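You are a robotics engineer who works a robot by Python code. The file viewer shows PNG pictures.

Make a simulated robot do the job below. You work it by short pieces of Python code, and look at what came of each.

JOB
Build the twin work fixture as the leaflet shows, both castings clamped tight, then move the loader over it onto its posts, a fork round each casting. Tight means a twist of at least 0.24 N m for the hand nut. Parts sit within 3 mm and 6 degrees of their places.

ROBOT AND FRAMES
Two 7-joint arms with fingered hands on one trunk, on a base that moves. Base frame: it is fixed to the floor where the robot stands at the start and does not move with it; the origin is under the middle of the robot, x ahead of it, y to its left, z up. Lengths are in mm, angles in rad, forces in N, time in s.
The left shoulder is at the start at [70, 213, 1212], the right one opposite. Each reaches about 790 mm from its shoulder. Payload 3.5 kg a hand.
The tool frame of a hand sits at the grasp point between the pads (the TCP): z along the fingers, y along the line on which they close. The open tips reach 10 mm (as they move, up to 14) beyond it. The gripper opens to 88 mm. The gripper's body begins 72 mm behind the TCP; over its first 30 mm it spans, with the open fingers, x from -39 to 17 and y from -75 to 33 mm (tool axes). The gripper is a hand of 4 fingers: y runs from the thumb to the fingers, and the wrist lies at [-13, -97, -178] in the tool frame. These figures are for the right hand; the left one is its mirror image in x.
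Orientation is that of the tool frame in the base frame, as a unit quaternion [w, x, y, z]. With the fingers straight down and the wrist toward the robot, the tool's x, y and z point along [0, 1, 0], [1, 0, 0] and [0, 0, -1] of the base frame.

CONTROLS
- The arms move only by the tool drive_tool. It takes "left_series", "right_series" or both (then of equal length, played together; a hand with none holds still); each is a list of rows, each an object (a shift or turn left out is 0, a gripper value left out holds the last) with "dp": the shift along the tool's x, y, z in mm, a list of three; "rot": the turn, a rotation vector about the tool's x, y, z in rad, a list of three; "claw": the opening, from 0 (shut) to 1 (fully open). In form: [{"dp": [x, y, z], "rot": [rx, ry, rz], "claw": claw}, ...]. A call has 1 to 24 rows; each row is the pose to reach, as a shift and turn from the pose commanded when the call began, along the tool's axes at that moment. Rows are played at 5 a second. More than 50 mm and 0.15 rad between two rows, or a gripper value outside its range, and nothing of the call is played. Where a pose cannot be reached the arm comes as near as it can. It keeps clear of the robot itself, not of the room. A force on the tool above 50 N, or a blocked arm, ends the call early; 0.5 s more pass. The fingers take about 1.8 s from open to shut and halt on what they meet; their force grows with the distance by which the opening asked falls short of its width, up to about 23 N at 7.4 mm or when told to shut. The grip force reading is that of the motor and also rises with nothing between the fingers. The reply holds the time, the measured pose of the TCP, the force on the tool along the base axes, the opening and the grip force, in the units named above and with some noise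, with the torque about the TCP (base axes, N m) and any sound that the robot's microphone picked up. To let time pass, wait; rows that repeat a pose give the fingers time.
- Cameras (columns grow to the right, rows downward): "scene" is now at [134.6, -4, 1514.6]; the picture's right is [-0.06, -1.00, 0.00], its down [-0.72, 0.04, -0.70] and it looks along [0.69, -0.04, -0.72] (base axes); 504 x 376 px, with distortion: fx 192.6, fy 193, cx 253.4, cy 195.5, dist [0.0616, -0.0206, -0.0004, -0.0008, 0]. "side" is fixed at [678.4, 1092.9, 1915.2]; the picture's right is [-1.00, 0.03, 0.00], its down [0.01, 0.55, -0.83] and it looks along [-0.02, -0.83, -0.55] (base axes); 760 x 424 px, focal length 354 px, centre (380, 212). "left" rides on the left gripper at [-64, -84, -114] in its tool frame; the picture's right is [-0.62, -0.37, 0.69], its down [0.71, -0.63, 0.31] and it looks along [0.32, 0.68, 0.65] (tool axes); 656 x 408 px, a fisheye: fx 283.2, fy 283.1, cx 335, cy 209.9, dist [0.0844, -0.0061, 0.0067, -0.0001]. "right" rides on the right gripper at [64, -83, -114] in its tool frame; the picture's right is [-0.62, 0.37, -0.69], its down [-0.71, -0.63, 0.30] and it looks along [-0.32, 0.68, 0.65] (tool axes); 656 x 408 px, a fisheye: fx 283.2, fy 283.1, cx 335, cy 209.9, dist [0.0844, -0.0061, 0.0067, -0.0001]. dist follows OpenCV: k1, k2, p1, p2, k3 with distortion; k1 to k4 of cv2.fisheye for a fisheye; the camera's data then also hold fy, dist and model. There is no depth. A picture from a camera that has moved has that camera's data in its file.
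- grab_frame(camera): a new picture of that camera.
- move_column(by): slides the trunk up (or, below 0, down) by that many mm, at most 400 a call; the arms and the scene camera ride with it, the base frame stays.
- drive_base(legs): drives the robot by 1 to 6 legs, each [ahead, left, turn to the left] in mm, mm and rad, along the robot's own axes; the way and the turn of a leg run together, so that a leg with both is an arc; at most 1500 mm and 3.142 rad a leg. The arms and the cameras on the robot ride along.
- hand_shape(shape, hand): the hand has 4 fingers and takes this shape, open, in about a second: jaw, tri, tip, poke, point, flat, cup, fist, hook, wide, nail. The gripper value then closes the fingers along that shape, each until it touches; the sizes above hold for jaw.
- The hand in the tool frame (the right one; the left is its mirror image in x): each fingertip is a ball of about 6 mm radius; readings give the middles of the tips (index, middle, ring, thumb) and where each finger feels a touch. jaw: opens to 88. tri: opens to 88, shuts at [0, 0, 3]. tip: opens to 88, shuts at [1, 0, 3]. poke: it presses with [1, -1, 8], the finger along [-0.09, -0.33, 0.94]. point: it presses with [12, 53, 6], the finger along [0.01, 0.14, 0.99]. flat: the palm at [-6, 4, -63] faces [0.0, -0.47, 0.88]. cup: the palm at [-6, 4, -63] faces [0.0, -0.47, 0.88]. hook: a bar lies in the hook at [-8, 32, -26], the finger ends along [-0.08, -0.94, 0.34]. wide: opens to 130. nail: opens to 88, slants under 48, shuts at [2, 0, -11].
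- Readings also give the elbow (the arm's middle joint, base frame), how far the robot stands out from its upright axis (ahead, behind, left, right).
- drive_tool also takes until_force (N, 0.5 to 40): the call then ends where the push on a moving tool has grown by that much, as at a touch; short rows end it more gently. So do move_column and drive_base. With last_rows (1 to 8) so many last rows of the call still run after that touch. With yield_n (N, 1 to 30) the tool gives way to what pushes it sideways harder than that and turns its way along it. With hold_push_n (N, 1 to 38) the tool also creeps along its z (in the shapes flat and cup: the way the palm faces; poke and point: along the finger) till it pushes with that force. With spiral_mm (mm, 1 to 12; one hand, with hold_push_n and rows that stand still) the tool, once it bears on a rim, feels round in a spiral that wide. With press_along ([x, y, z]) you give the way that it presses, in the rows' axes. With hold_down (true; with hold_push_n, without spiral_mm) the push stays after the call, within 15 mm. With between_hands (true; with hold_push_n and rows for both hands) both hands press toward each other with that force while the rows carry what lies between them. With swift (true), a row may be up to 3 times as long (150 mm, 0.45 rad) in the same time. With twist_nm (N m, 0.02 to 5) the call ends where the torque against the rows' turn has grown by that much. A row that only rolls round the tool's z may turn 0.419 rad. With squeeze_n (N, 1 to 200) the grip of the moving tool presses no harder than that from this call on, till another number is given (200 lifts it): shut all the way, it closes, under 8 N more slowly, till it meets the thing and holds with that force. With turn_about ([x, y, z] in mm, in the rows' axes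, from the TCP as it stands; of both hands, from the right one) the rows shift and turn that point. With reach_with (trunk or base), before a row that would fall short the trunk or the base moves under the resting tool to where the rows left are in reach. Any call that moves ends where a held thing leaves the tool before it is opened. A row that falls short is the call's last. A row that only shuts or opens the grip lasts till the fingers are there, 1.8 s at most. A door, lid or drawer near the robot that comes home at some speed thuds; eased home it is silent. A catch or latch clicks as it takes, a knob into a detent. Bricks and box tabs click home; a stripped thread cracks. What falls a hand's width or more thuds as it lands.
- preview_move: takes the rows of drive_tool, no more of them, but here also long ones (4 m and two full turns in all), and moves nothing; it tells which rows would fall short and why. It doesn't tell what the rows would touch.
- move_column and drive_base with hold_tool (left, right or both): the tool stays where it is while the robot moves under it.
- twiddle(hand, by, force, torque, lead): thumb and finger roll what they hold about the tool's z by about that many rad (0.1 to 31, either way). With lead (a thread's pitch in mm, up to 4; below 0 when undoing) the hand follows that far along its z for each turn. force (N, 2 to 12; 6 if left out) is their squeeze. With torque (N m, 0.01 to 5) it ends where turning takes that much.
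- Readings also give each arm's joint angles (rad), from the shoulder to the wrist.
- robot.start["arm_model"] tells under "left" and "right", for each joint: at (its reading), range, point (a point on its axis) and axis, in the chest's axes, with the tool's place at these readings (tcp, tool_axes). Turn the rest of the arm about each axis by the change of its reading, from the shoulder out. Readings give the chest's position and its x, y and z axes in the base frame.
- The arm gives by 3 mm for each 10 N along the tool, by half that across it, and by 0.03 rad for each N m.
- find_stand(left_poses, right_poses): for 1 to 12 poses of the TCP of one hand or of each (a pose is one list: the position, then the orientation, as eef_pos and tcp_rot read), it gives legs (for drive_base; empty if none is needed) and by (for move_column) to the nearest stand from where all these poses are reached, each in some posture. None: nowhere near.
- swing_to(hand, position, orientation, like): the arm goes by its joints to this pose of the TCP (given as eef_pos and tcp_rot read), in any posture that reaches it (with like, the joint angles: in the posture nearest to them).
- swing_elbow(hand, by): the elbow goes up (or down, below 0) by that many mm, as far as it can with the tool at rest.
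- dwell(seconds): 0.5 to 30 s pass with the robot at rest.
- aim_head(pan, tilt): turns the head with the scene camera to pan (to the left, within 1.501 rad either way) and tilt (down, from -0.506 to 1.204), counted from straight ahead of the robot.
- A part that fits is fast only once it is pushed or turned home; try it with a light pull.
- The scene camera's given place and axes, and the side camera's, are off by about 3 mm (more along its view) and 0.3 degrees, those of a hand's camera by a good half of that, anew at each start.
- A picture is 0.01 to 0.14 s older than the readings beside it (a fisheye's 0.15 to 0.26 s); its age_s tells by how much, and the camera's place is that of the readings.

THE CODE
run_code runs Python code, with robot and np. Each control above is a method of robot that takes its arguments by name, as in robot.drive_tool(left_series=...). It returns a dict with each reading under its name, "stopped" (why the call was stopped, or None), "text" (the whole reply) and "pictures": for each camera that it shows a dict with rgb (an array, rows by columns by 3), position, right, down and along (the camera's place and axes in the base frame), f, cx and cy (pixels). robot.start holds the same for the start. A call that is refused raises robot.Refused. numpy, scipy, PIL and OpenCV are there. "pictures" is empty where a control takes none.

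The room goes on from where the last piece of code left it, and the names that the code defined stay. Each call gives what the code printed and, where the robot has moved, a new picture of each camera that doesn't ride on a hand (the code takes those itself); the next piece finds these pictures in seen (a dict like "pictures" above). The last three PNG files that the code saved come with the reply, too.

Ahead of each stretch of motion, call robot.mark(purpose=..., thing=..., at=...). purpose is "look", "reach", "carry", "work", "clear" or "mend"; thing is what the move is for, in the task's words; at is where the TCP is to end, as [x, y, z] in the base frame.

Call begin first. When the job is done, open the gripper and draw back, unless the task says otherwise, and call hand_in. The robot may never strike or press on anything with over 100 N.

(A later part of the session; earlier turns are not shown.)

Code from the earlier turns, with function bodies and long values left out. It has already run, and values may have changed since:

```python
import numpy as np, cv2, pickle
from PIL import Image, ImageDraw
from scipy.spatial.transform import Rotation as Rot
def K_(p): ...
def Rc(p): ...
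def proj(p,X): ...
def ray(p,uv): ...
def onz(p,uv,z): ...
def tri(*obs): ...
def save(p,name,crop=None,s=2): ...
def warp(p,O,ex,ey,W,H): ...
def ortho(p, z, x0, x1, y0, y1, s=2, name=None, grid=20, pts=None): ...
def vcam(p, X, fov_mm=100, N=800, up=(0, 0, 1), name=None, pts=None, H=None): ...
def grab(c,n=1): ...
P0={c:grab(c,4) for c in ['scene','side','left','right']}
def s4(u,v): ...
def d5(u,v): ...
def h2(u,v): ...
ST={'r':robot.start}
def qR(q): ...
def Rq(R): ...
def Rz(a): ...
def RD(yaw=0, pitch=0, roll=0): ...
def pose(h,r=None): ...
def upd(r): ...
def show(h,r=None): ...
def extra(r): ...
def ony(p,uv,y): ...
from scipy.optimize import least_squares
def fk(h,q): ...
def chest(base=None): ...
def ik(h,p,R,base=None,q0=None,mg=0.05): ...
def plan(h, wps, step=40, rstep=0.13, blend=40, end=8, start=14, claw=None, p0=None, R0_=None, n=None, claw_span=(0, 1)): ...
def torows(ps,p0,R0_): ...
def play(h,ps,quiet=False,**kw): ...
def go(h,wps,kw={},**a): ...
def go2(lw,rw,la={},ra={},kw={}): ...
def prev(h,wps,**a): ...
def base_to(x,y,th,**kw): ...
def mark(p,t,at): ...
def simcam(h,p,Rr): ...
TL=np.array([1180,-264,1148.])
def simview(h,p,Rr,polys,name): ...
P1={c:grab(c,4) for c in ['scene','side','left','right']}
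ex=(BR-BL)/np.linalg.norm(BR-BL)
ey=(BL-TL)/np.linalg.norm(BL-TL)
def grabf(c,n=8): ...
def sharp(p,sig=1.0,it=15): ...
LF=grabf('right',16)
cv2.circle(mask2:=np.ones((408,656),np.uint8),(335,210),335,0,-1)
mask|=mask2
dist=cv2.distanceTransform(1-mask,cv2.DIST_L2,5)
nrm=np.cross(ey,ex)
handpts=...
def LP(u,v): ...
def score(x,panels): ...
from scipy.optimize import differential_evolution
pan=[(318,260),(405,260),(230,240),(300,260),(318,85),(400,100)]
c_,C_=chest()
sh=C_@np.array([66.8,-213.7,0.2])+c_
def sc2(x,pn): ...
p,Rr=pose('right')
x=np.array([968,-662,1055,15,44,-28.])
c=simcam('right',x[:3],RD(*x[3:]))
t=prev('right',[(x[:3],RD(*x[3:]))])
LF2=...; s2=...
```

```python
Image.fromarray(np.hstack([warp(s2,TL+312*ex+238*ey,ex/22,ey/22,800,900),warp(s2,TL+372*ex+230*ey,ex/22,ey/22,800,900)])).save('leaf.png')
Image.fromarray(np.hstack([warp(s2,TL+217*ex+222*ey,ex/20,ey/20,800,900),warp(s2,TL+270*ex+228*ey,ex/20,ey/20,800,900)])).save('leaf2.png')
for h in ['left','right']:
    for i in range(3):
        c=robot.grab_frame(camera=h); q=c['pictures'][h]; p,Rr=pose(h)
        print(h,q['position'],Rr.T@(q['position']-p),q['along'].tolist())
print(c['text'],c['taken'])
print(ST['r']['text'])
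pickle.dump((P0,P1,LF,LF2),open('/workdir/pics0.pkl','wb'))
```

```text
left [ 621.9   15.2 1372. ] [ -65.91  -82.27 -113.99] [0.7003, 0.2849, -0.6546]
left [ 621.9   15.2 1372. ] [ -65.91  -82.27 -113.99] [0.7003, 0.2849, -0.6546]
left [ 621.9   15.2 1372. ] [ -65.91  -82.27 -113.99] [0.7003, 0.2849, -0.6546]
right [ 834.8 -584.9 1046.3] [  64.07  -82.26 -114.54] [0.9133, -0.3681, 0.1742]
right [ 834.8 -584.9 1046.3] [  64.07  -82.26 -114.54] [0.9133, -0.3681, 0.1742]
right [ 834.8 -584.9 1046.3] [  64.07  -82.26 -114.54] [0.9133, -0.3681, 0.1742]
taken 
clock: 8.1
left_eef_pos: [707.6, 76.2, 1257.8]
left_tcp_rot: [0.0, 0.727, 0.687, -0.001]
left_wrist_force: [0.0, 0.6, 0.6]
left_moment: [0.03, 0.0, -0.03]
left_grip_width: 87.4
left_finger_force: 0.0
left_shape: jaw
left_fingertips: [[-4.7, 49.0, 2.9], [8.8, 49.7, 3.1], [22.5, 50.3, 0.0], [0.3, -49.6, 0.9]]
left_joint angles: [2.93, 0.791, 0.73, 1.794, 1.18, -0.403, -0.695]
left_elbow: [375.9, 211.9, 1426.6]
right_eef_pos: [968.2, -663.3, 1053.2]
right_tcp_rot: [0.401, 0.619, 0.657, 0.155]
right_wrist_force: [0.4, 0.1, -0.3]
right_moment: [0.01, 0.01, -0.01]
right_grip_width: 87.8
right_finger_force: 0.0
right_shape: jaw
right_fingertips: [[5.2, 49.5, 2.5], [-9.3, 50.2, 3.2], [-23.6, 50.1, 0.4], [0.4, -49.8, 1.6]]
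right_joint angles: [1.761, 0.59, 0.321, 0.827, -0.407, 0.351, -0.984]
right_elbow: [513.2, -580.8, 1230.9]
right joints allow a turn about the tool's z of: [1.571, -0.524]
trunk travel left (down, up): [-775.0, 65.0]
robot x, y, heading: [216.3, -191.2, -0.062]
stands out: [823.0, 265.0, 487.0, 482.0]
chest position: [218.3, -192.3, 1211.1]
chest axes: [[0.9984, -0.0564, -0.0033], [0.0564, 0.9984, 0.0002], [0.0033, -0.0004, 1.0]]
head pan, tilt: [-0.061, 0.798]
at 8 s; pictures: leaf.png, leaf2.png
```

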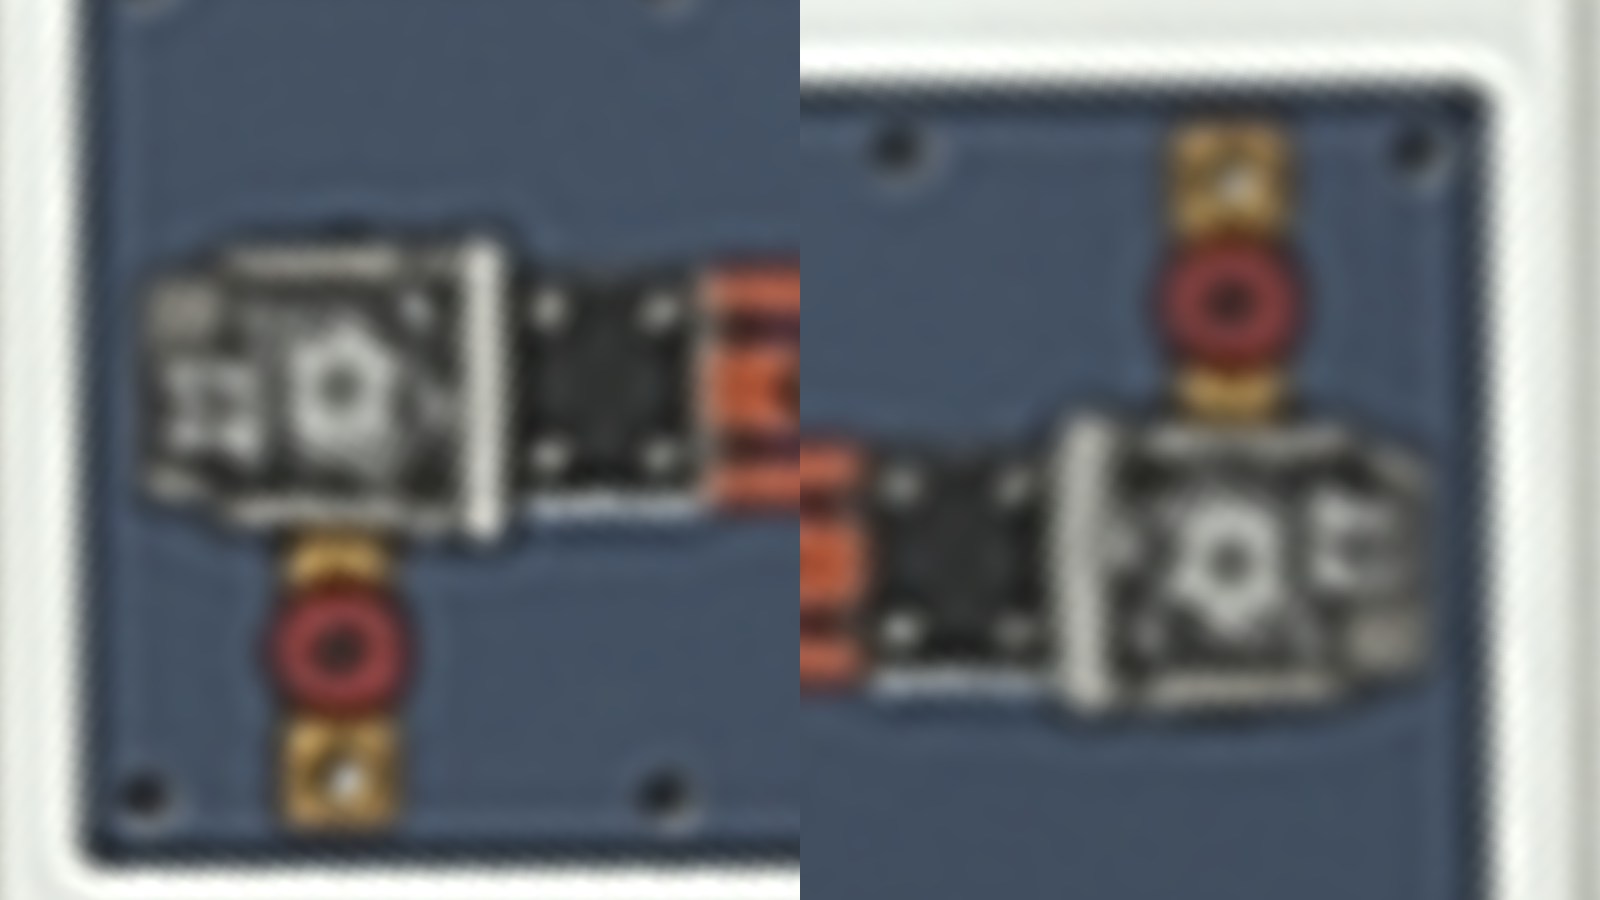

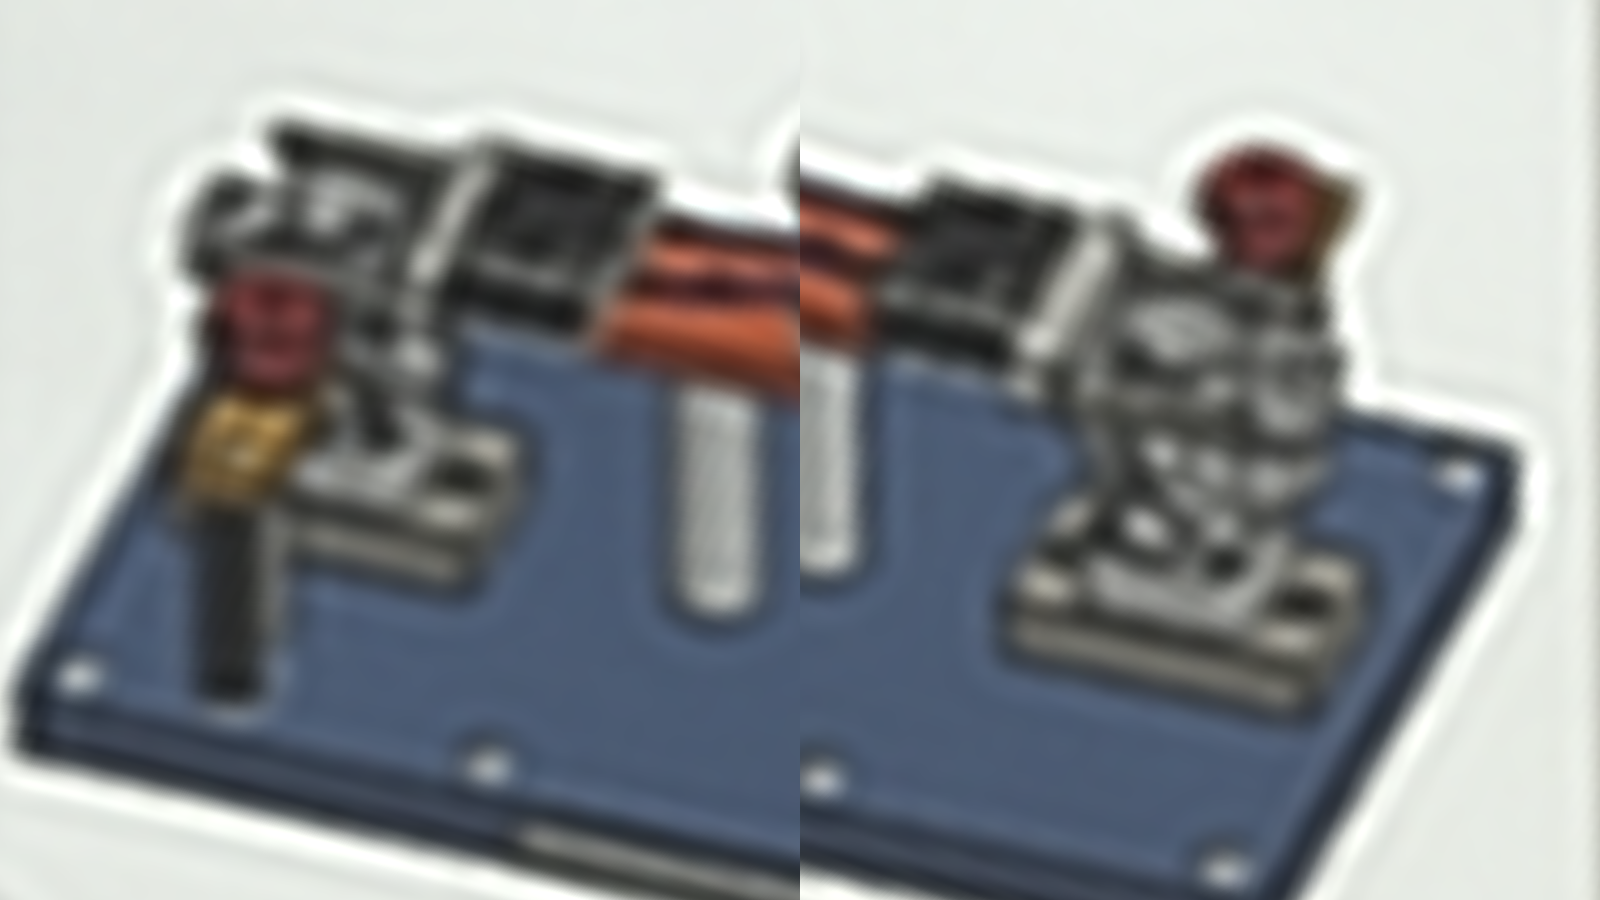

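```python
PL=dict(c=np.array([736.,-173,908]),yaw=-0.055)
def PW(b,a,z=0): return PL['c']+Rz(PL['yaw'])@np.array([b,a,z])
MP={}
for i,a in enumerate([214,90,-90,-214]):
    MP['F%d'%i]=(-97,a); MP['B%d'%i]=(97,a)
for i,a in enumerate([203,131,55,-55,-131,-203]): MP['H%d'%i]=(0,a)
MP['K0']=(-90,168); MP['K1']=(90,-168)
def patches(views,pts,half=14,s=3.5,name='pat.png'):
    n=int(2*half*s); W=Image.new('RGB',(n*len(pts),n*len(views))); d=ImageDraw.Draw(W)
    for i,v in enumerate(views):
        for j,(k,X) in enumerate(pts.items()):
            a=warp(v,X+[half,half,0],[0,-1/s,0],[-1/s,0,0],n,n); W.paste(Image.fromarray(a),(j*n,i*n))
            d.text((j*n+2,i*n+2),k,fill=(255,255,0)); u,w=j*n+n/2,i*n+n/2
            d.line([(u-3,w),(u+3,w)],fill=(0,255,0)); d.line([(u,w-3),(u,w+3)],fill=(0,255,0))
    W.save(name)
V=[P0['left'],P0['right'],P1['left'],P1['right'],P0['scene'],P1['scene'],P0['side']]
patches(V,{k:PW(*v) for k,v in MP.items()})
```

```text
at 8 s; pictures: pat.png
```

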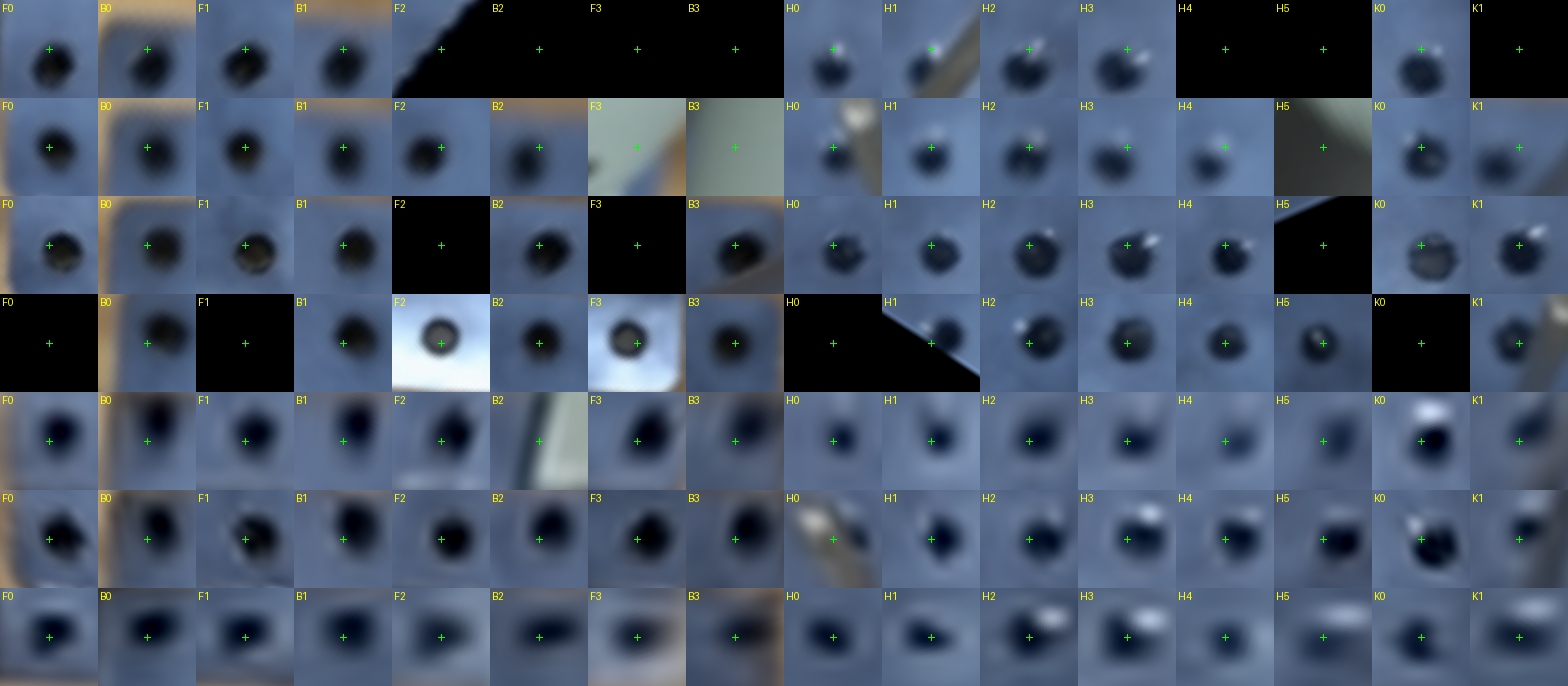

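```python
src4=r'''
def blob(v,X,half=11,s=5,it=3,frac=0.45):
    X=np.array(X,float); n=int(2*half*s)
    for _ in range(it):
        a=warp(v,X+[half,half,0],[0,-1/s,0],[-1/s,0,0],n,n).astype(float); g=a[...,2]
        j,i=np.meshgrid(np.arange(n),np.arange(n)); r=np.hypot(j-n/2,i-n/2)/s
        bg=np.median(g[(r>half-3)&(r<half-1)]); lo=np.percentile(g[r<half-3],3)
        w=np.clip(((bg-g)/(bg-lo)-frac+0.15)/0.3,0,1)*(r<half-2)
        X=X+np.array([-( (w*i).sum()/w.sum()-n/2)/s,-((w*j).sum()/w.sum()-n/2)/s,0])
    return X,2*np.sqrt(w.sum()/np.pi)/s
def corr(p,e):
    q=dict(p); R=Rc(p); q['position']=p['position']+R.T@e[:3]
    q['right'],q['down'],q['along']=Rot.from_rotvec(e[3:6]).as_matrix()@R; return q
'''
open('/workdir/geo2.py','w').write(src4); exec(src4)
VIEWS={'L0':(P0['left'],'left'),'R0':(P0['right'],'right'),'L1':(P1['left'],'left'),'R1':(P1['right'],'right'),'S0':(P0['scene'],'scene'),'S1':(P1['scene'],'scene'),'D':(P0['side'],'side')}
good={'L0':'F0 B0 F1 B1 H0 H2 H3 K0','R0':'F0 B0 F1 B1 F2 B2 H1 H2 H3 H4 K0','L1':'F0 B0 F1 B1 B2 H0 H1 H2 H3 H4 K0 K1','R1':'B0 B1 F2 B2 F3 B3 H2 H3 H4 H5','S0':'F0 B0 F1 B1 F2 F3 B3','S1':'F0 B0 F1 B1 F2 B2 F3 B3','D':'F0 B0 F1 B1 F2 B2 F3 B3'}
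OBS=[]
for vn,ks in good.items():
    for k in ks.split():
        X,dm=blob(VIEWS[vn][0],PW(*MP[k]),half=13 if vn[0] in 'SD' else 12)
        OBS.append((vn,k,proj(VIEWS[vn][0],X)[0],(0.25 if k[0] in 'FB' else 0.6)*(1.5 if vn[0] in 'SD' else 1)))
def model(g):
    m={}
    for i,a in enumerate([g[1],g[2],-g[2],-g[1]]): m['F%d'%i]=(-g[0],a); m['B%d'%i]=(g[0],a)
    for i,a in enumerate([g[3]+g[4],g[3]-g[4],g[5],-g[5],-g[3]+g[4],-g[3]-g[4]]): m['H%d'%i]=(0,a)
    m['K0']=(-g[6],g[3]); m['K1']=(g[6],-g[3]); return m
CE={}; VE={}
def bundle(verbose=True):
    global MP
    cams=['left','right','scene','side']; vs=list(VIEWS)
    def un(x): return x[:4],x[4:11],{c:x[11+6*i:17+6*i]*[1,1,1,1e-3,1e-3,1e-3] for i,c in enumerate(cams)},{v:x[35+6*i:41+6*i]*[1,1,1,1e-3,1e-3,1e-3] for i,v in enumerate(vs)}
    def f(x):
        pl,g,ce,ve=un(x); m=model(g); out=[]; Rp=Rz(pl[3]*1e-3)
        for v in vs:
            o=[a for a in OBS if a[0]==v]
            if not o: continue
            c=corr(VIEWS[v][0],ce[VIEWS[v][1]]+ve[v])
            X=np.array([pl[:3]+Rp@np.array([*m[a[1]],0]) for a in o])
            out.append(((proj(c,X)-np.array([a[2] for a in o]))/np.array([a[3] for a in o])[:,None]).ravel())
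        pr=[x[11:23]/np.tile([1.3,1.3,1.5,2.5,2.5,2.5],2),x[23:29]/[2.5,2.5,3.5,4,4,4],x[29:35]/[2.5,2.5,3.5,7,7,7],x[35:]/np.tile([.6,.6,.6,.6,.6,.6],len(vs))]
        return np.concatenate(out+pr)
    x0=np.r_[PL['c'],PL['yaw']*1e3,97,214,90,167,36,55,90,np.zeros(24+6*len(vs))]
    s=least_squares(f,x0,loss='soft_l1',f_scale=2); pl,g,ce,ve=un(s.x)
    sd=np.sqrt(np.diag(np.linalg.inv(s.jac.T@s.jac)))
    PL['c']=pl[:3].copy(); PL['yaw']=pl[3]*1e-3; PL['g']=g; MP=model(g); CE.update(ce); VE.update(ve)
    if verbose:
        print('plate',pl,sd[:4],'geom',g,'rms',np.sqrt(np.mean(s.fun[:2*len(OBS)]**2)))
        for c in cams: print(c,ce[c]*[1,1,1,1e3,1e3,1e3])
        for v in vs: print(' ',v,ve[v]*[1,1,1,1e3,1e3,1e3])
def VV(n): return corr(VIEWS[n][0],CE[VIEWS[n][1]]+VE.get(n,0))
bundle()
patches([VV(n) for n in VIEWS],{k:PW(*v) for k,v in MP.items()})
a=vcam(VV('L0'),[668,190,915],220,1400,H=500); b=vcam(VV('R0'),[668,190,915],220,1400,H=500)
Image.fromarray(np.vstack([a['rgb'],b['rgb']])).save('t.png')
ortho(VV('L1'),905,620,830,80,300,5,'o.png')
```

```text
plate [ 736.56 -175.41  902.14  -59.13] [1.44 1.17 1.59 1.47] geom [ 98.17 214.21  89.94 167.83  36.16  54.63  92.7 ] rms 0.5881314661310154
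left [-0.22  0.27  2.38 -0.61  1.04  0.2 ]
right [ 1.25  0.84 -2.25  1.25 -1.72  5.07]
scene [-0.5   1.79  3.55  4.9   0.13 -2.23]
side [-0.39 -0.24  0.03  2.45 -0.84  0.62]
  L0 [-0.2  -0.29 -0.08 -0.27  0.06  0.07]
  R0 [ 0.21  0.18 -0.53  0.14 -0.09 -0.05]
  L1 [ 0.15  0.35  0.4   0.24 -0.   -0.06]
  R1 [ 0.03 -0.01  0.2  -0.07 -0.01  0.26]
  S0 [-0.01  0.08  0.03  0.09  0.02 -0.01]
  S1 [-0.02  0.02  0.06  0.01 -0.01 -0.04]
  D [-0.02 -0.01  0.    0.02 -0.01  0.  ]
at 8 s; pictures: pat.png, t.png, o.png
```

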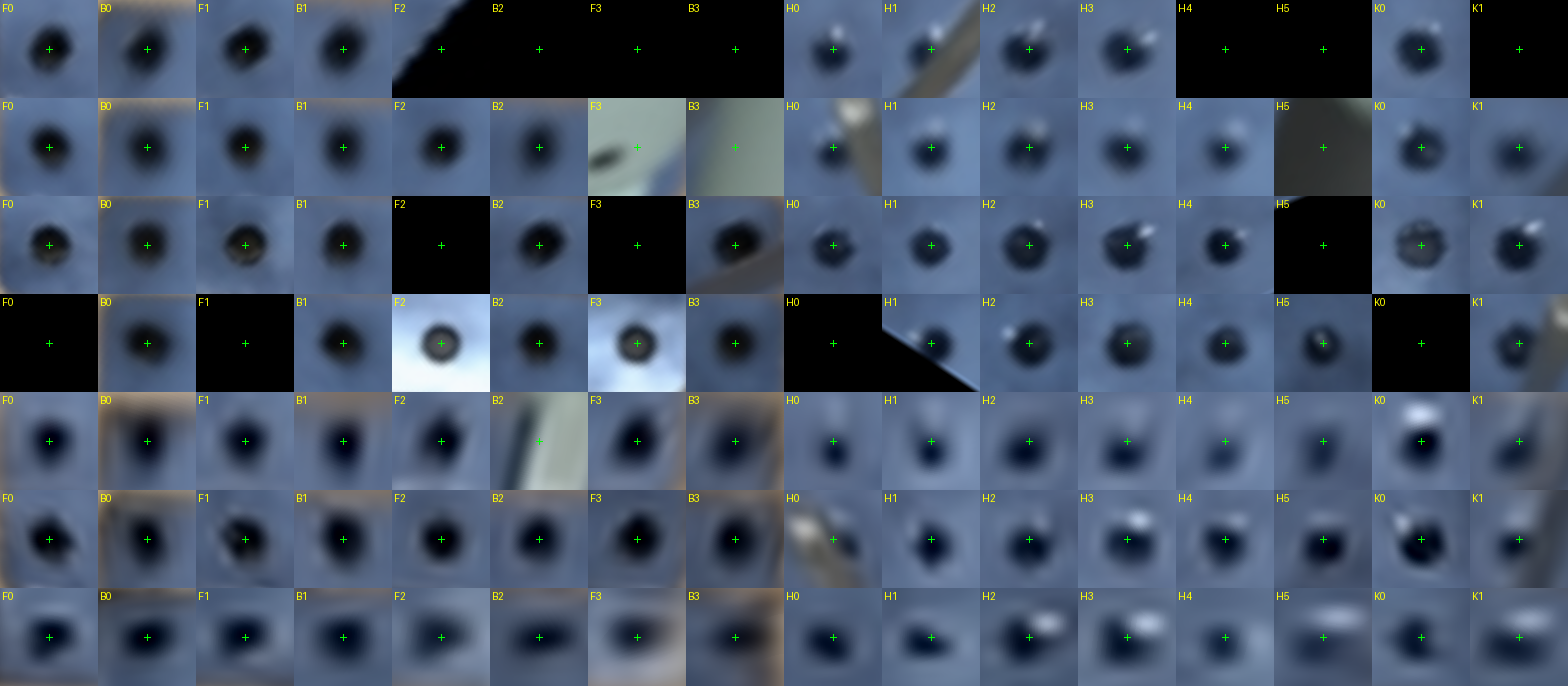

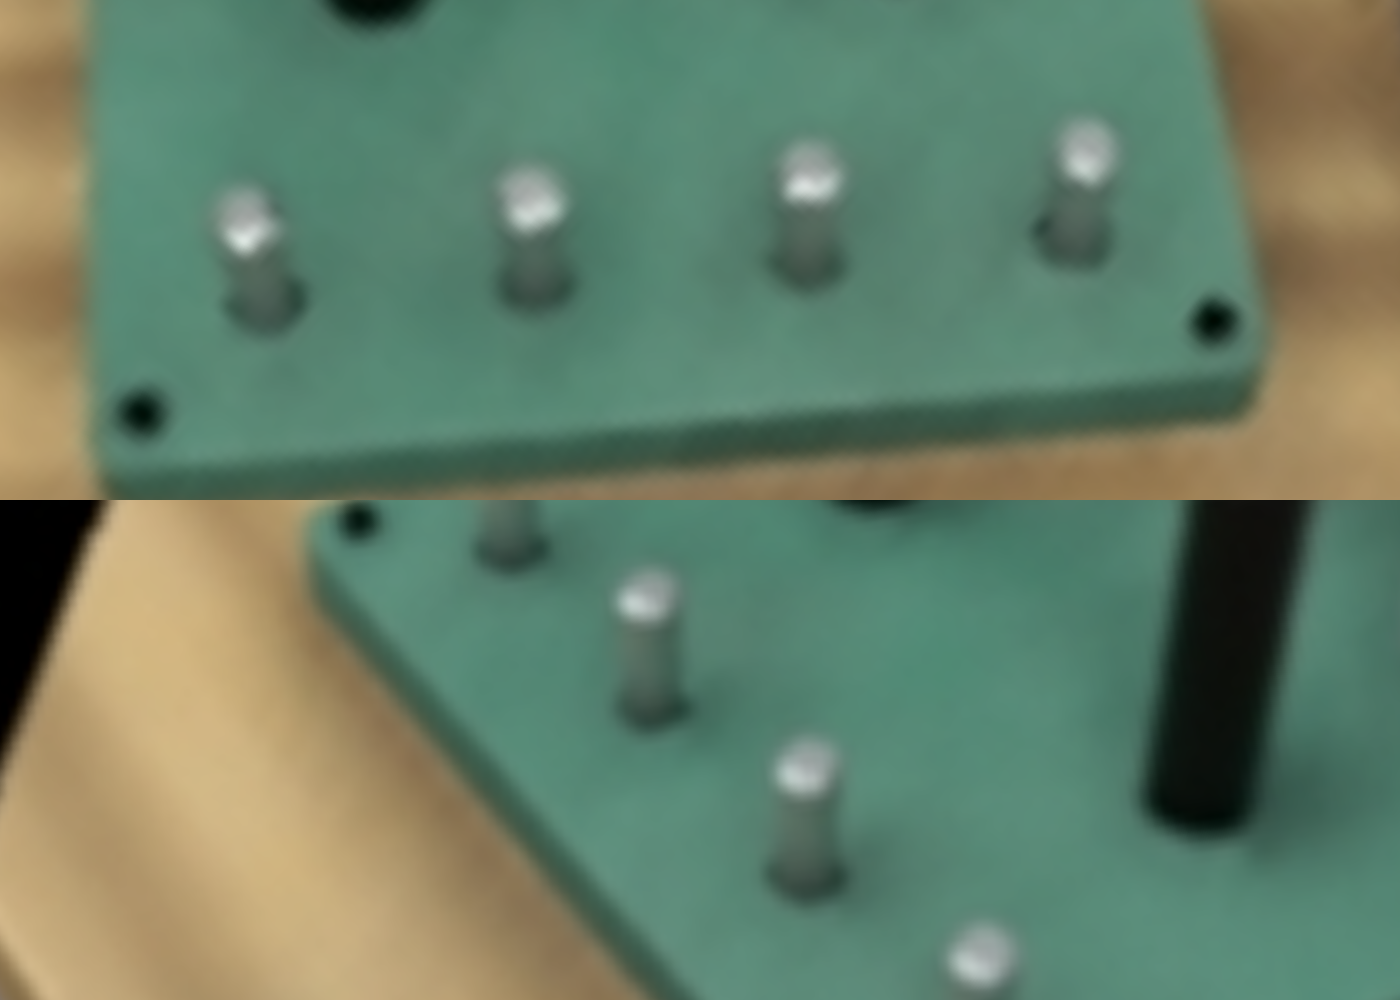

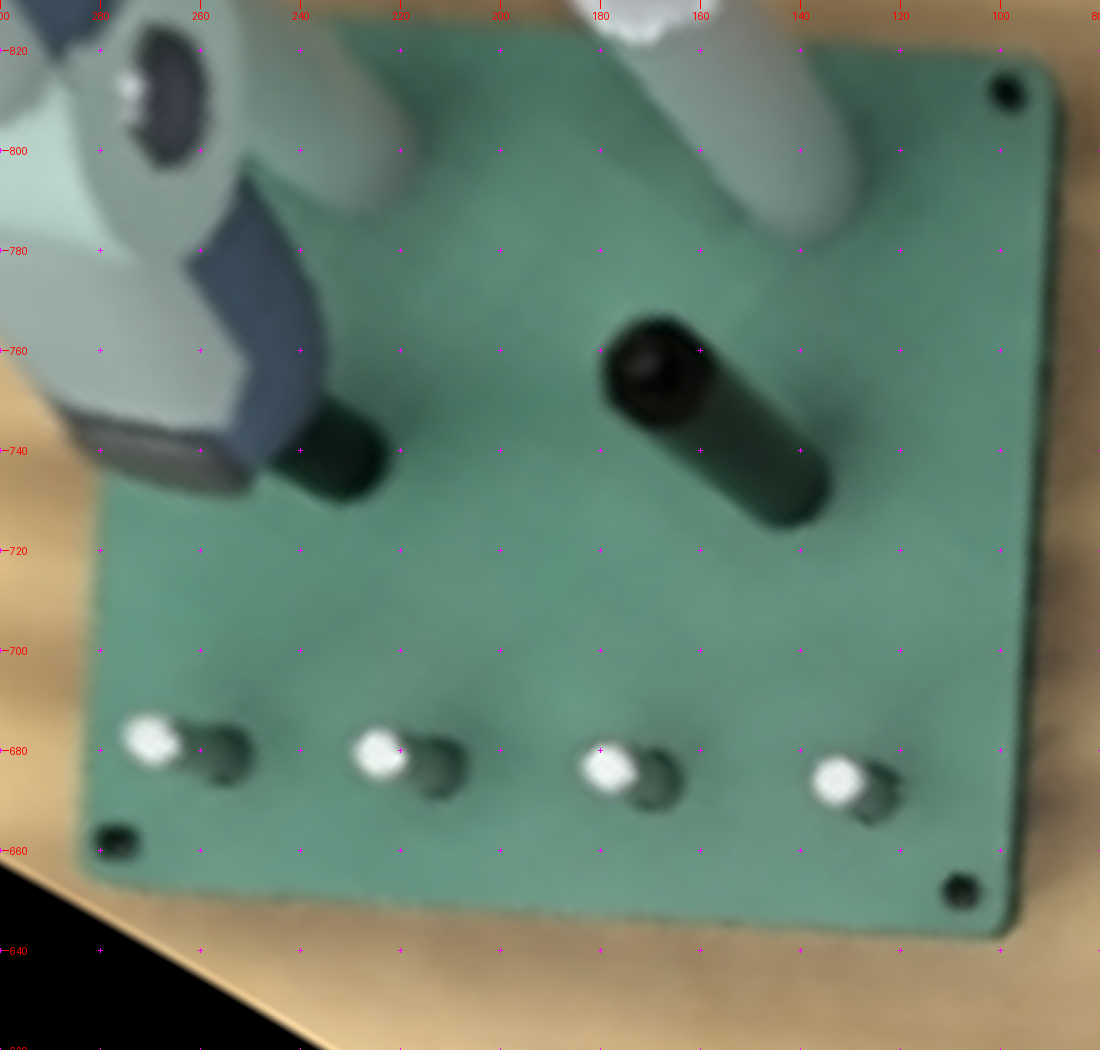

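```python
def opix(v,z,x1,y1,s,uv): return (v,proj(v,[x1-uv[1]/s,y1-uv[0]/s,z])[0])
L1=VV('L1')
o=lambda uv: opix(L1,905,830,300,5,uv)
DT=[]
for la,rb,lo in [((247,218),None,(151,741)),((532,196),(647,98),(381,753)),((811,171),(806,268),(609,767)),((1086,150),(983,456),(838,781))]:
    ob=[(a,la),o(lo)]+([(b,rb)] if rb else [])
    X=tri(*ob); DT.append(X[0]); print('top',X)
for la,rb,lo in [((266,300),(511,47),(224,755)),((536,280),(654,205),(435,767)),((807,260),(807,374),(651,779)),((1072,240),None,(870,792)),((142,413),(358,20),(117,842)),((1213,321),None,(961,891))]:
    ob=[(a,la),o(lo)]+([(b,rb)] if rb else [])
    print('base',tri(*ob))
# heel pins, posts, studs
L0,R0v=VV('L0'),VV('R0')
a2=vcam(L0,[760,185,950],200,800); b2=vcam(R0v,[760,185,950],200,800)
Image.fromarray(np.hstack([a2['rgb'],b2['rgb']])).save('t.png')
```

```text
top (array([679.34, 259.45, 923.73]), [0.2, 0.2])
top (array([677.01, 215.39, 922.99]), [0.3, 0.4, 0.2])
top (array([674.39, 171.56, 923.51]), [0.2, 0.2, 0.3])
top (array([672.03, 127.9 , 923.03]), [0.1, 0.2, 0.1])
base (array([680.02, 259.2 , 897.07]), [0.0, 0.1, 0.1])
base (array([677.64, 215.75, 896.53]), [0.3, 0.8, 0.6])
base (array([674.91, 171.72, 896.77]), [0.6, 0.8, 0.4])
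base (array([672.3 , 127.87, 895.95]), [0.3, 0.3])
base (array([662.25, 280.5 , 897.58]), [0.2, 0.2, 0.3])
base (array([652.15, 109.02, 898.56]), [0.0, 0.0])
at 8 s; pictures: t.png
```

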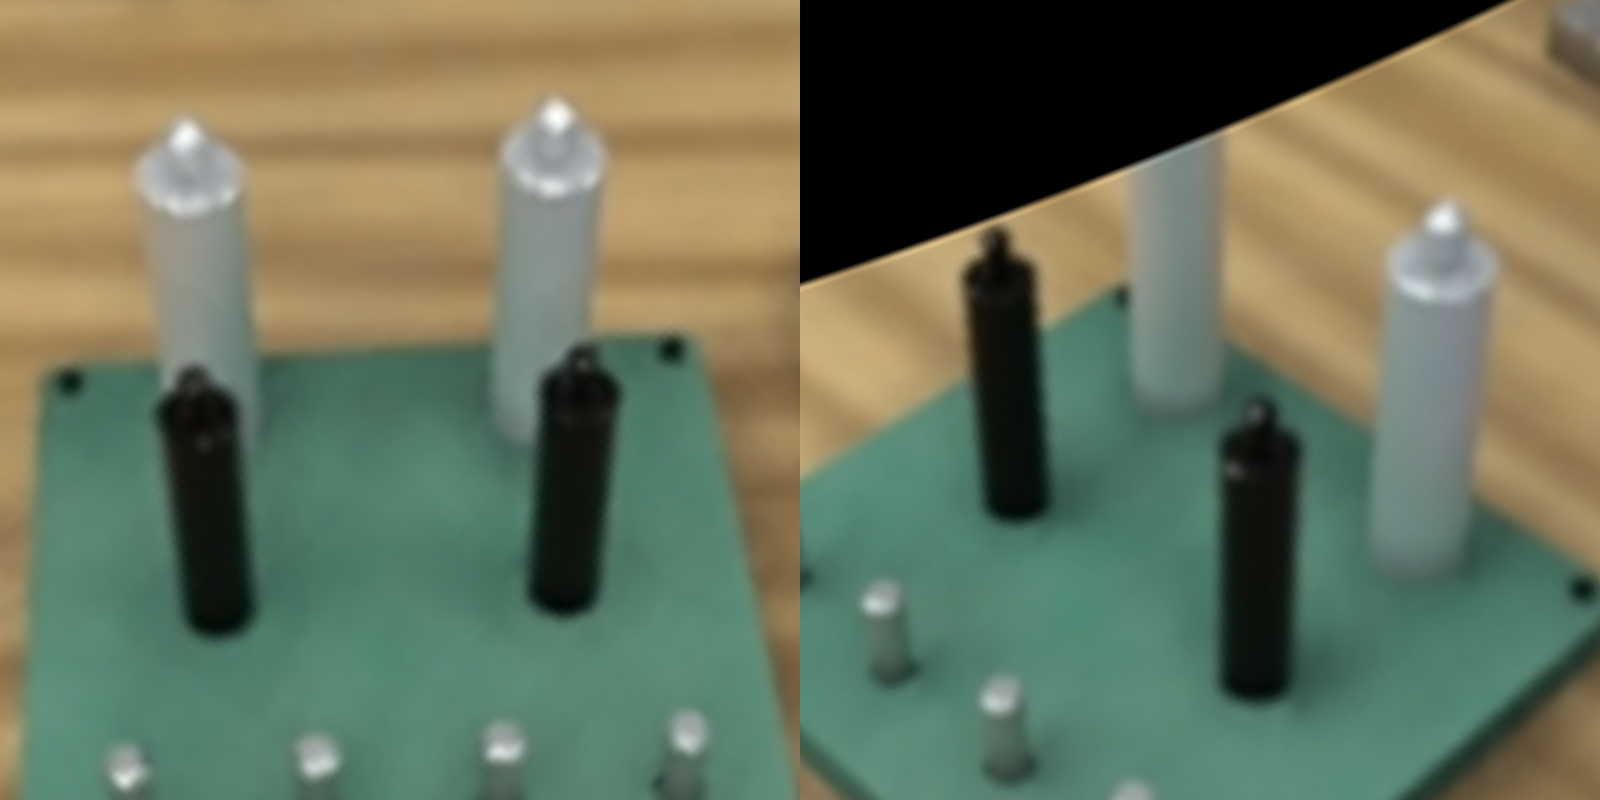

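```python
DW=[np.array([672.1,127.9,923.3]),np.array([674.6,171.6,923.3]),np.array([677.2,215.5,923.3]),np.array([679.7,259.3,923.3])]
print('heel',tri((a2,(582,358)),(b2,(460,410))),tri((a2,(193,380)),(b2,(195,240))),'shoulder',tri((a2,(580,393)),(b2,(460,452))),'post tip',tri((a2,(555,110)),(b2,(644,214))),'post sh',tri((a2,(554,160)),(b2,(643,266))))
print('stud',tri((L0,h2(1046,113)),(R0v,h2(393,254)),(L1,h2(1094,526))),tri((L1,h2(1244,52)),(VV('R1'),h2(415,502))))
lw=[([668,128,1030],RD(10)),([672,128,958],RD(10))]; rw=[([860,-650,1100],RD(10,25,-12)),([710,-600,1120],RD(0))]
prev('left',lw); prev('right',rw)
mark('reach','dowel',[672,128,958])
r=upd(robot.hand_shape(shape='tri',hand='left')); print(r['left_fingertips'])
go2(lw,rw,la=dict(claw=0.32))
print(ST['r']['left_fingertips'])
LOG=[]
def snap(h,n=4):
    p=grabf(h,n); LOG.append((h,p,ST['r'])); return p
p=snap('left'); save(p,'l.png'); save(snap('right'),'r.png')
save(grabf('side',4),'s.png',(300,170,460,340),6)
```

```text
heel (array([735.47, 145.61, 986.88]), [0.0, 0.0]) (array([741.25, 235.54, 985.55]), [0.0, 0.0]) shoulder (array([735.53, 145.28, 974.31]), [0.1, 0.1]) post tip (array([ 797.13,  142.27, 1008.4 ]), [0.1, 0.1]) post sh (array([797.45, 141.67, 992.47]), [0.5, 0.5])
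stud (array([ 683.18,   -3.98, 1006.76]), [0.3, 0.3, 0.3]) (array([ 787.06, -345.53, 1007.88]), [0.7, 0.7])
11 every row is in reach
left fingertips at the last pose, as now bent (base frame): [[720.0, 132.0, 957.0], [719.0, 146.0, 956.0], [716.0, 159.0, 959.0], [622.0, 119.0, 958.0]]
11 every row is in reach
right fingertips at the last pose, as now bent (base frame): [[758.0, -593.0, 1119.0], [759.0, -607.0, 1118.0], [759.0, -621.0, 1121.0], [659.0, -598.0, 1120.0]]
[[-7.1, 48.4, 1.4], [6.6, 50.3, 2.9], [21.0, -7.1, -42.1], [0.3, -49.6, 0.9]]
left t 12.3 pos [672.  128.5 959.1] yaw 10.1 z [-0.002, 0.001, -1.0] F [1.2, 0.0, -0.8] M [0.0, 0.01, -0.02] w 26.8 gf 0.0 stop None
right t 12.3 pos [ 709.7 -597.8 1120.3] yaw 0.0 z [-0.001, 0.001, -1.0] F [-0.4, 0.4, -0.5] M [-0.05, -0.02, 0.02] w 87.8 gf 0.0 stop None
  > left joints allow a turn about the tool's z of: [3.84, -4.014]
  > right joints allow a turn about the tool's z of: [2.793, -2.269]
[[-6.7, 19.8, 2.4], [6.9, 20.2, 3.3], [20.9, -6.1, -45.4], [0.3, -21.6, 3.3]]
at 12 s; pictures: scene, side, l.png, r.png, s.png
```

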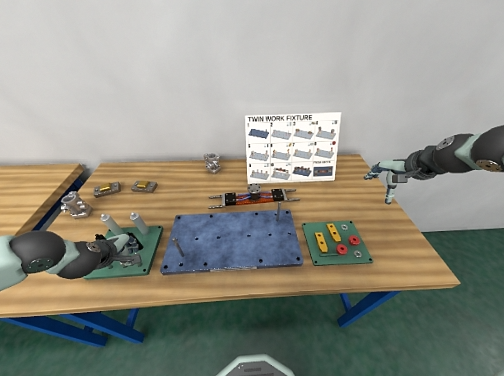

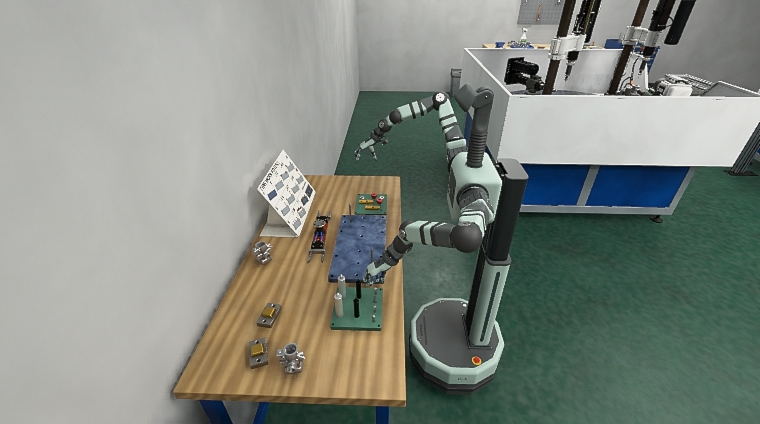

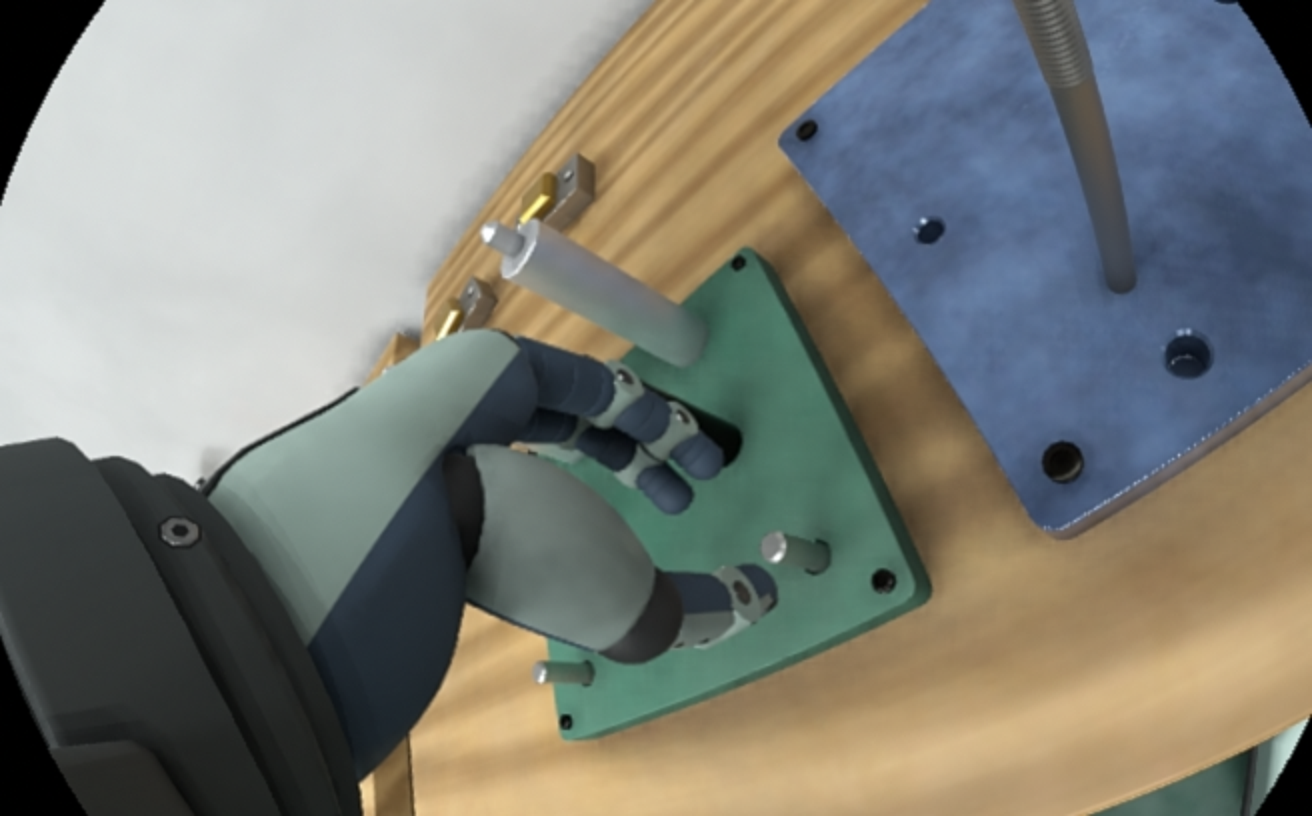

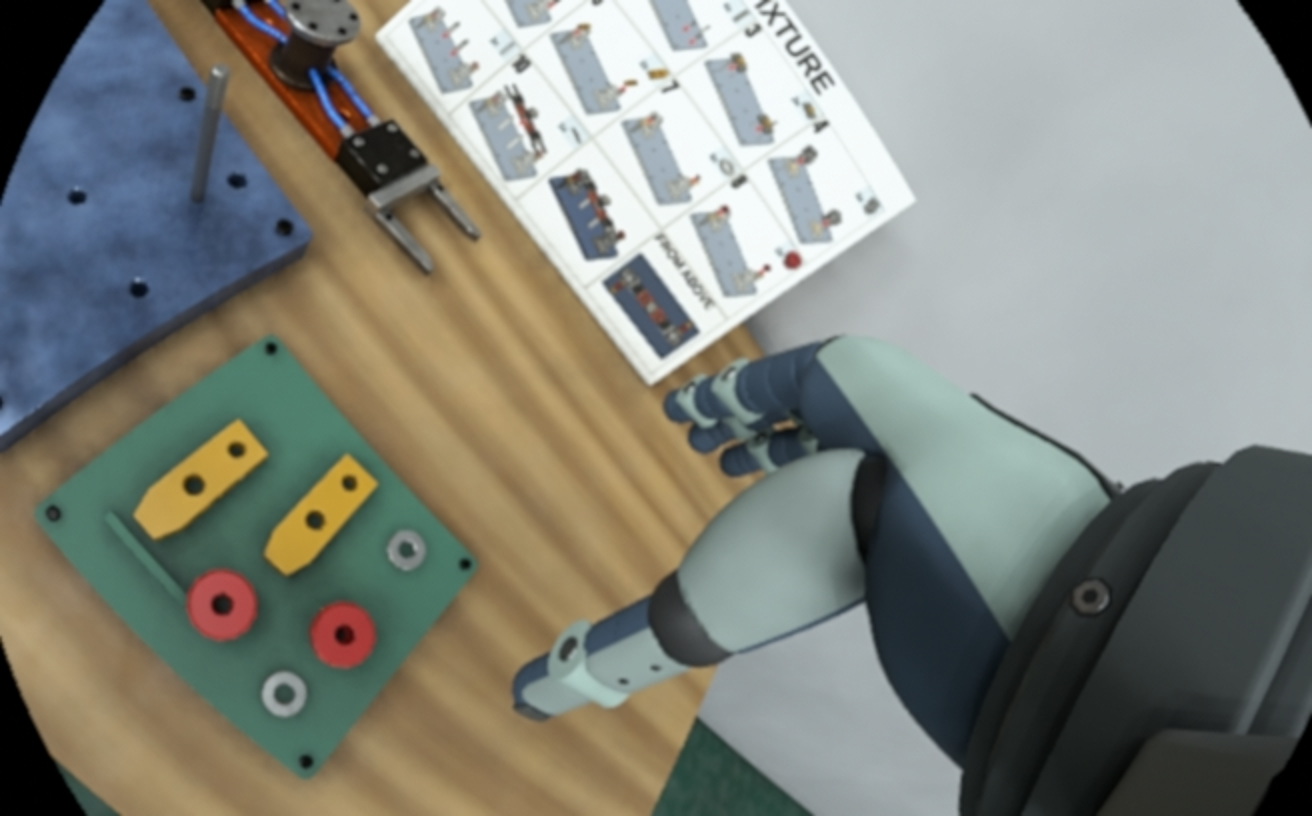

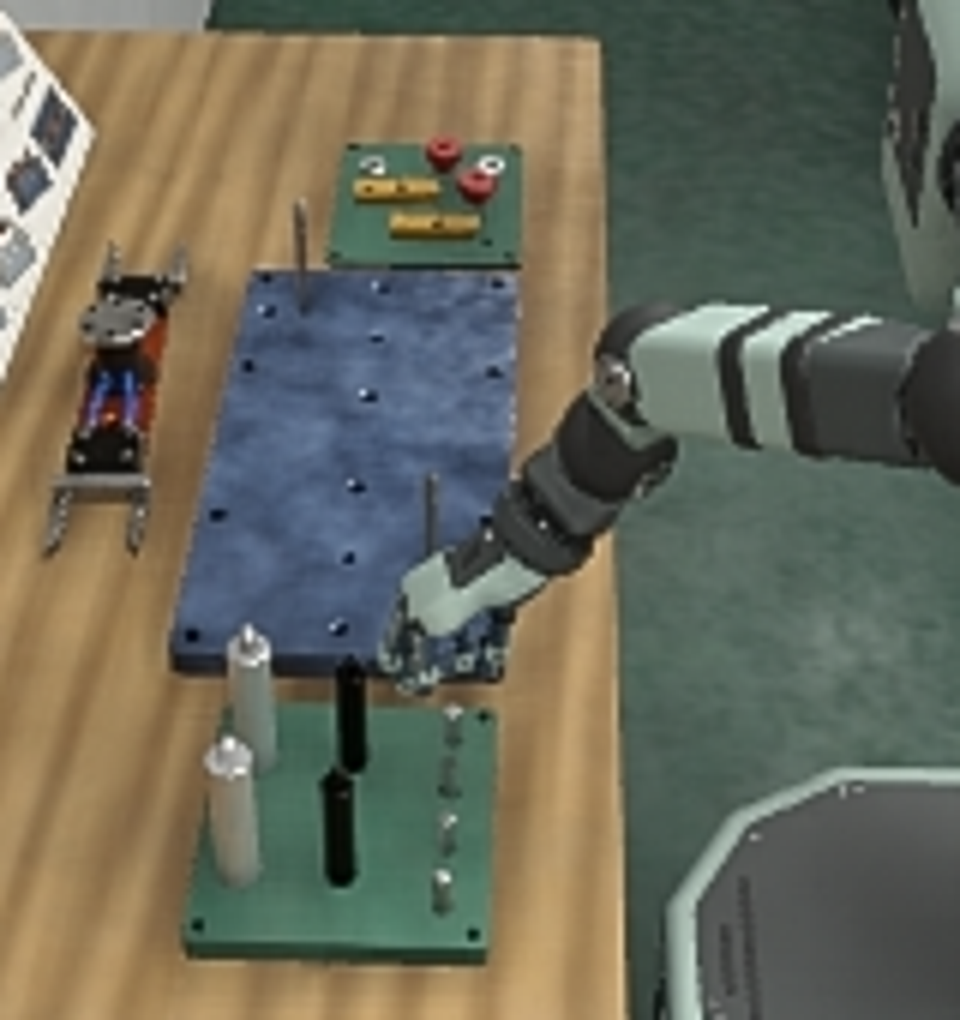

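```python
def addview(n,p,cam,keys,hw=0.8):
    VIEWS[n]=(p,cam); OBS[:]=[o for o in OBS if o[0]!=n]; v=corr(p,CE[cam])
    for k in keys.split():
        X,dm=blob(v,PW(*MP[k]),half=12)
        uv=proj(v,[X,X+[1,0,0],X+[0,1,0]]); sc=np.sqrt(abs(np.cross(uv[1]-uv[0],uv[2]-uv[0])))
        OBS.append((n,k,uv[0],max(0.25,0.25*sc) if k[0] in 'FB' else max(0.6,hw*sc)))
L2=LOG[0][1]; R2=LOG[1][1]
addview('L2',L2,'left','F0 B0 K0 H0'); addview('R2',R2,'right','B2 B3 H4 H5 K1')
bundle()
def camt(h,p,r=None):
    e,Rr=pose(h,r); return Rr.T@(p['position']-e)
print(camt('left',L2),camt('right',R2))
patches([VV('L2'),VV('R2')],{k:PW(*MP[k]) for k in 'F0 B0 K0 H0 B2 B3 H4 H5 K1'.split()},s=6)
v=VV('L2'); e,Rr=pose('left')
tips=e+np.array(ST['r']['left_fingertips'])@Rr.T
def circ(X,r,n=(0,0,1),N=24):
    n=np.array(n,float); n/=np.linalg.norm(n); u=np.cross(n,[1,0.1,0.01]); u/=np.linalg.norm(u); w=np.cross(n,u); t=np.linspace(0,2*np.pi,N+1)
    return np.asarray(X)+r*(np.outer(np.cos(t),u)+np.outer(np.sin(t),w))
def draw(q,curves,name=None,col=(0,255,0)):
    im=Image.fromarray(q['rgb']); d=ImageDraw.Draw(im)
    for c in curves:
        uv=proj(q,c)
        if len(uv)==1: u,w=uv[0]; d.line([(u-4,w),(u+4,w)],fill=col); d.line([(u,w-4),(u,w+4)],fill=col)
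        else: d.line([tuple(x) for x in uv],fill=col)
    if name: im.save(name)
    return np.array(im)
q=vcam(v,[672,128,938],110,1100)
_=draw(q,[circ(t,6,t-v['position']) for t in tips[[0,1,3]]]+[circ(DW[0],3.5),circ(DW[0]-[0,0,1.5],5),circ(DW[0]-[0,0,26.3],5)],'t.png')
```

```text
plate [ 735.34 -174.85  901.91  -59.57] [1.21 1.05 1.31 1.32] geom [ 98.13 214.15  89.89 168.05  36.14  54.61  92.4 ] rms 0.6608587755915968
left [ 0.08  0.2   1.34 -0.28  1.48 -1.78]
right [ 0.99  0.74 -2.51  2.36 -0.74  4.73]
scene [-0.75  2.32  3.11  5.57  0.3  -2.5 ]
side [-0.31 -0.19  0.03  2.72 -1.52  0.67]
  L0 [-0.42 -0.07  0.15 -0.11  0.23  0.09]
  R0 [ 0.02  0.24 -0.81  0.11  0.01  0.02]
  L1 [ 0.16  0.66  0.57  0.39  0.03 -0.06]
  R1 [-0.31  0.29  0.01 -0.03  0.16  0.44]
  S0 [-0.02  0.05  0.03  0.06  0.02 -0.01]
  S1 [-0.02  0.07  0.05  0.05 -0.02 -0.04]
  D [-0.02 -0.01  0.    0.02 -0.01  0.  ]
  L2 [ 0.26 -0.5  -0.51 -0.29 -0.17 -0.12]
  R2 [ 0.52 -0.38  0.37  0.05 -0.21 -0.24]
[ -64.67  -83.46 -112.69] [  63.56  -83.26 -114.89]
at 12 s; pictures: pat.png, t.png
```

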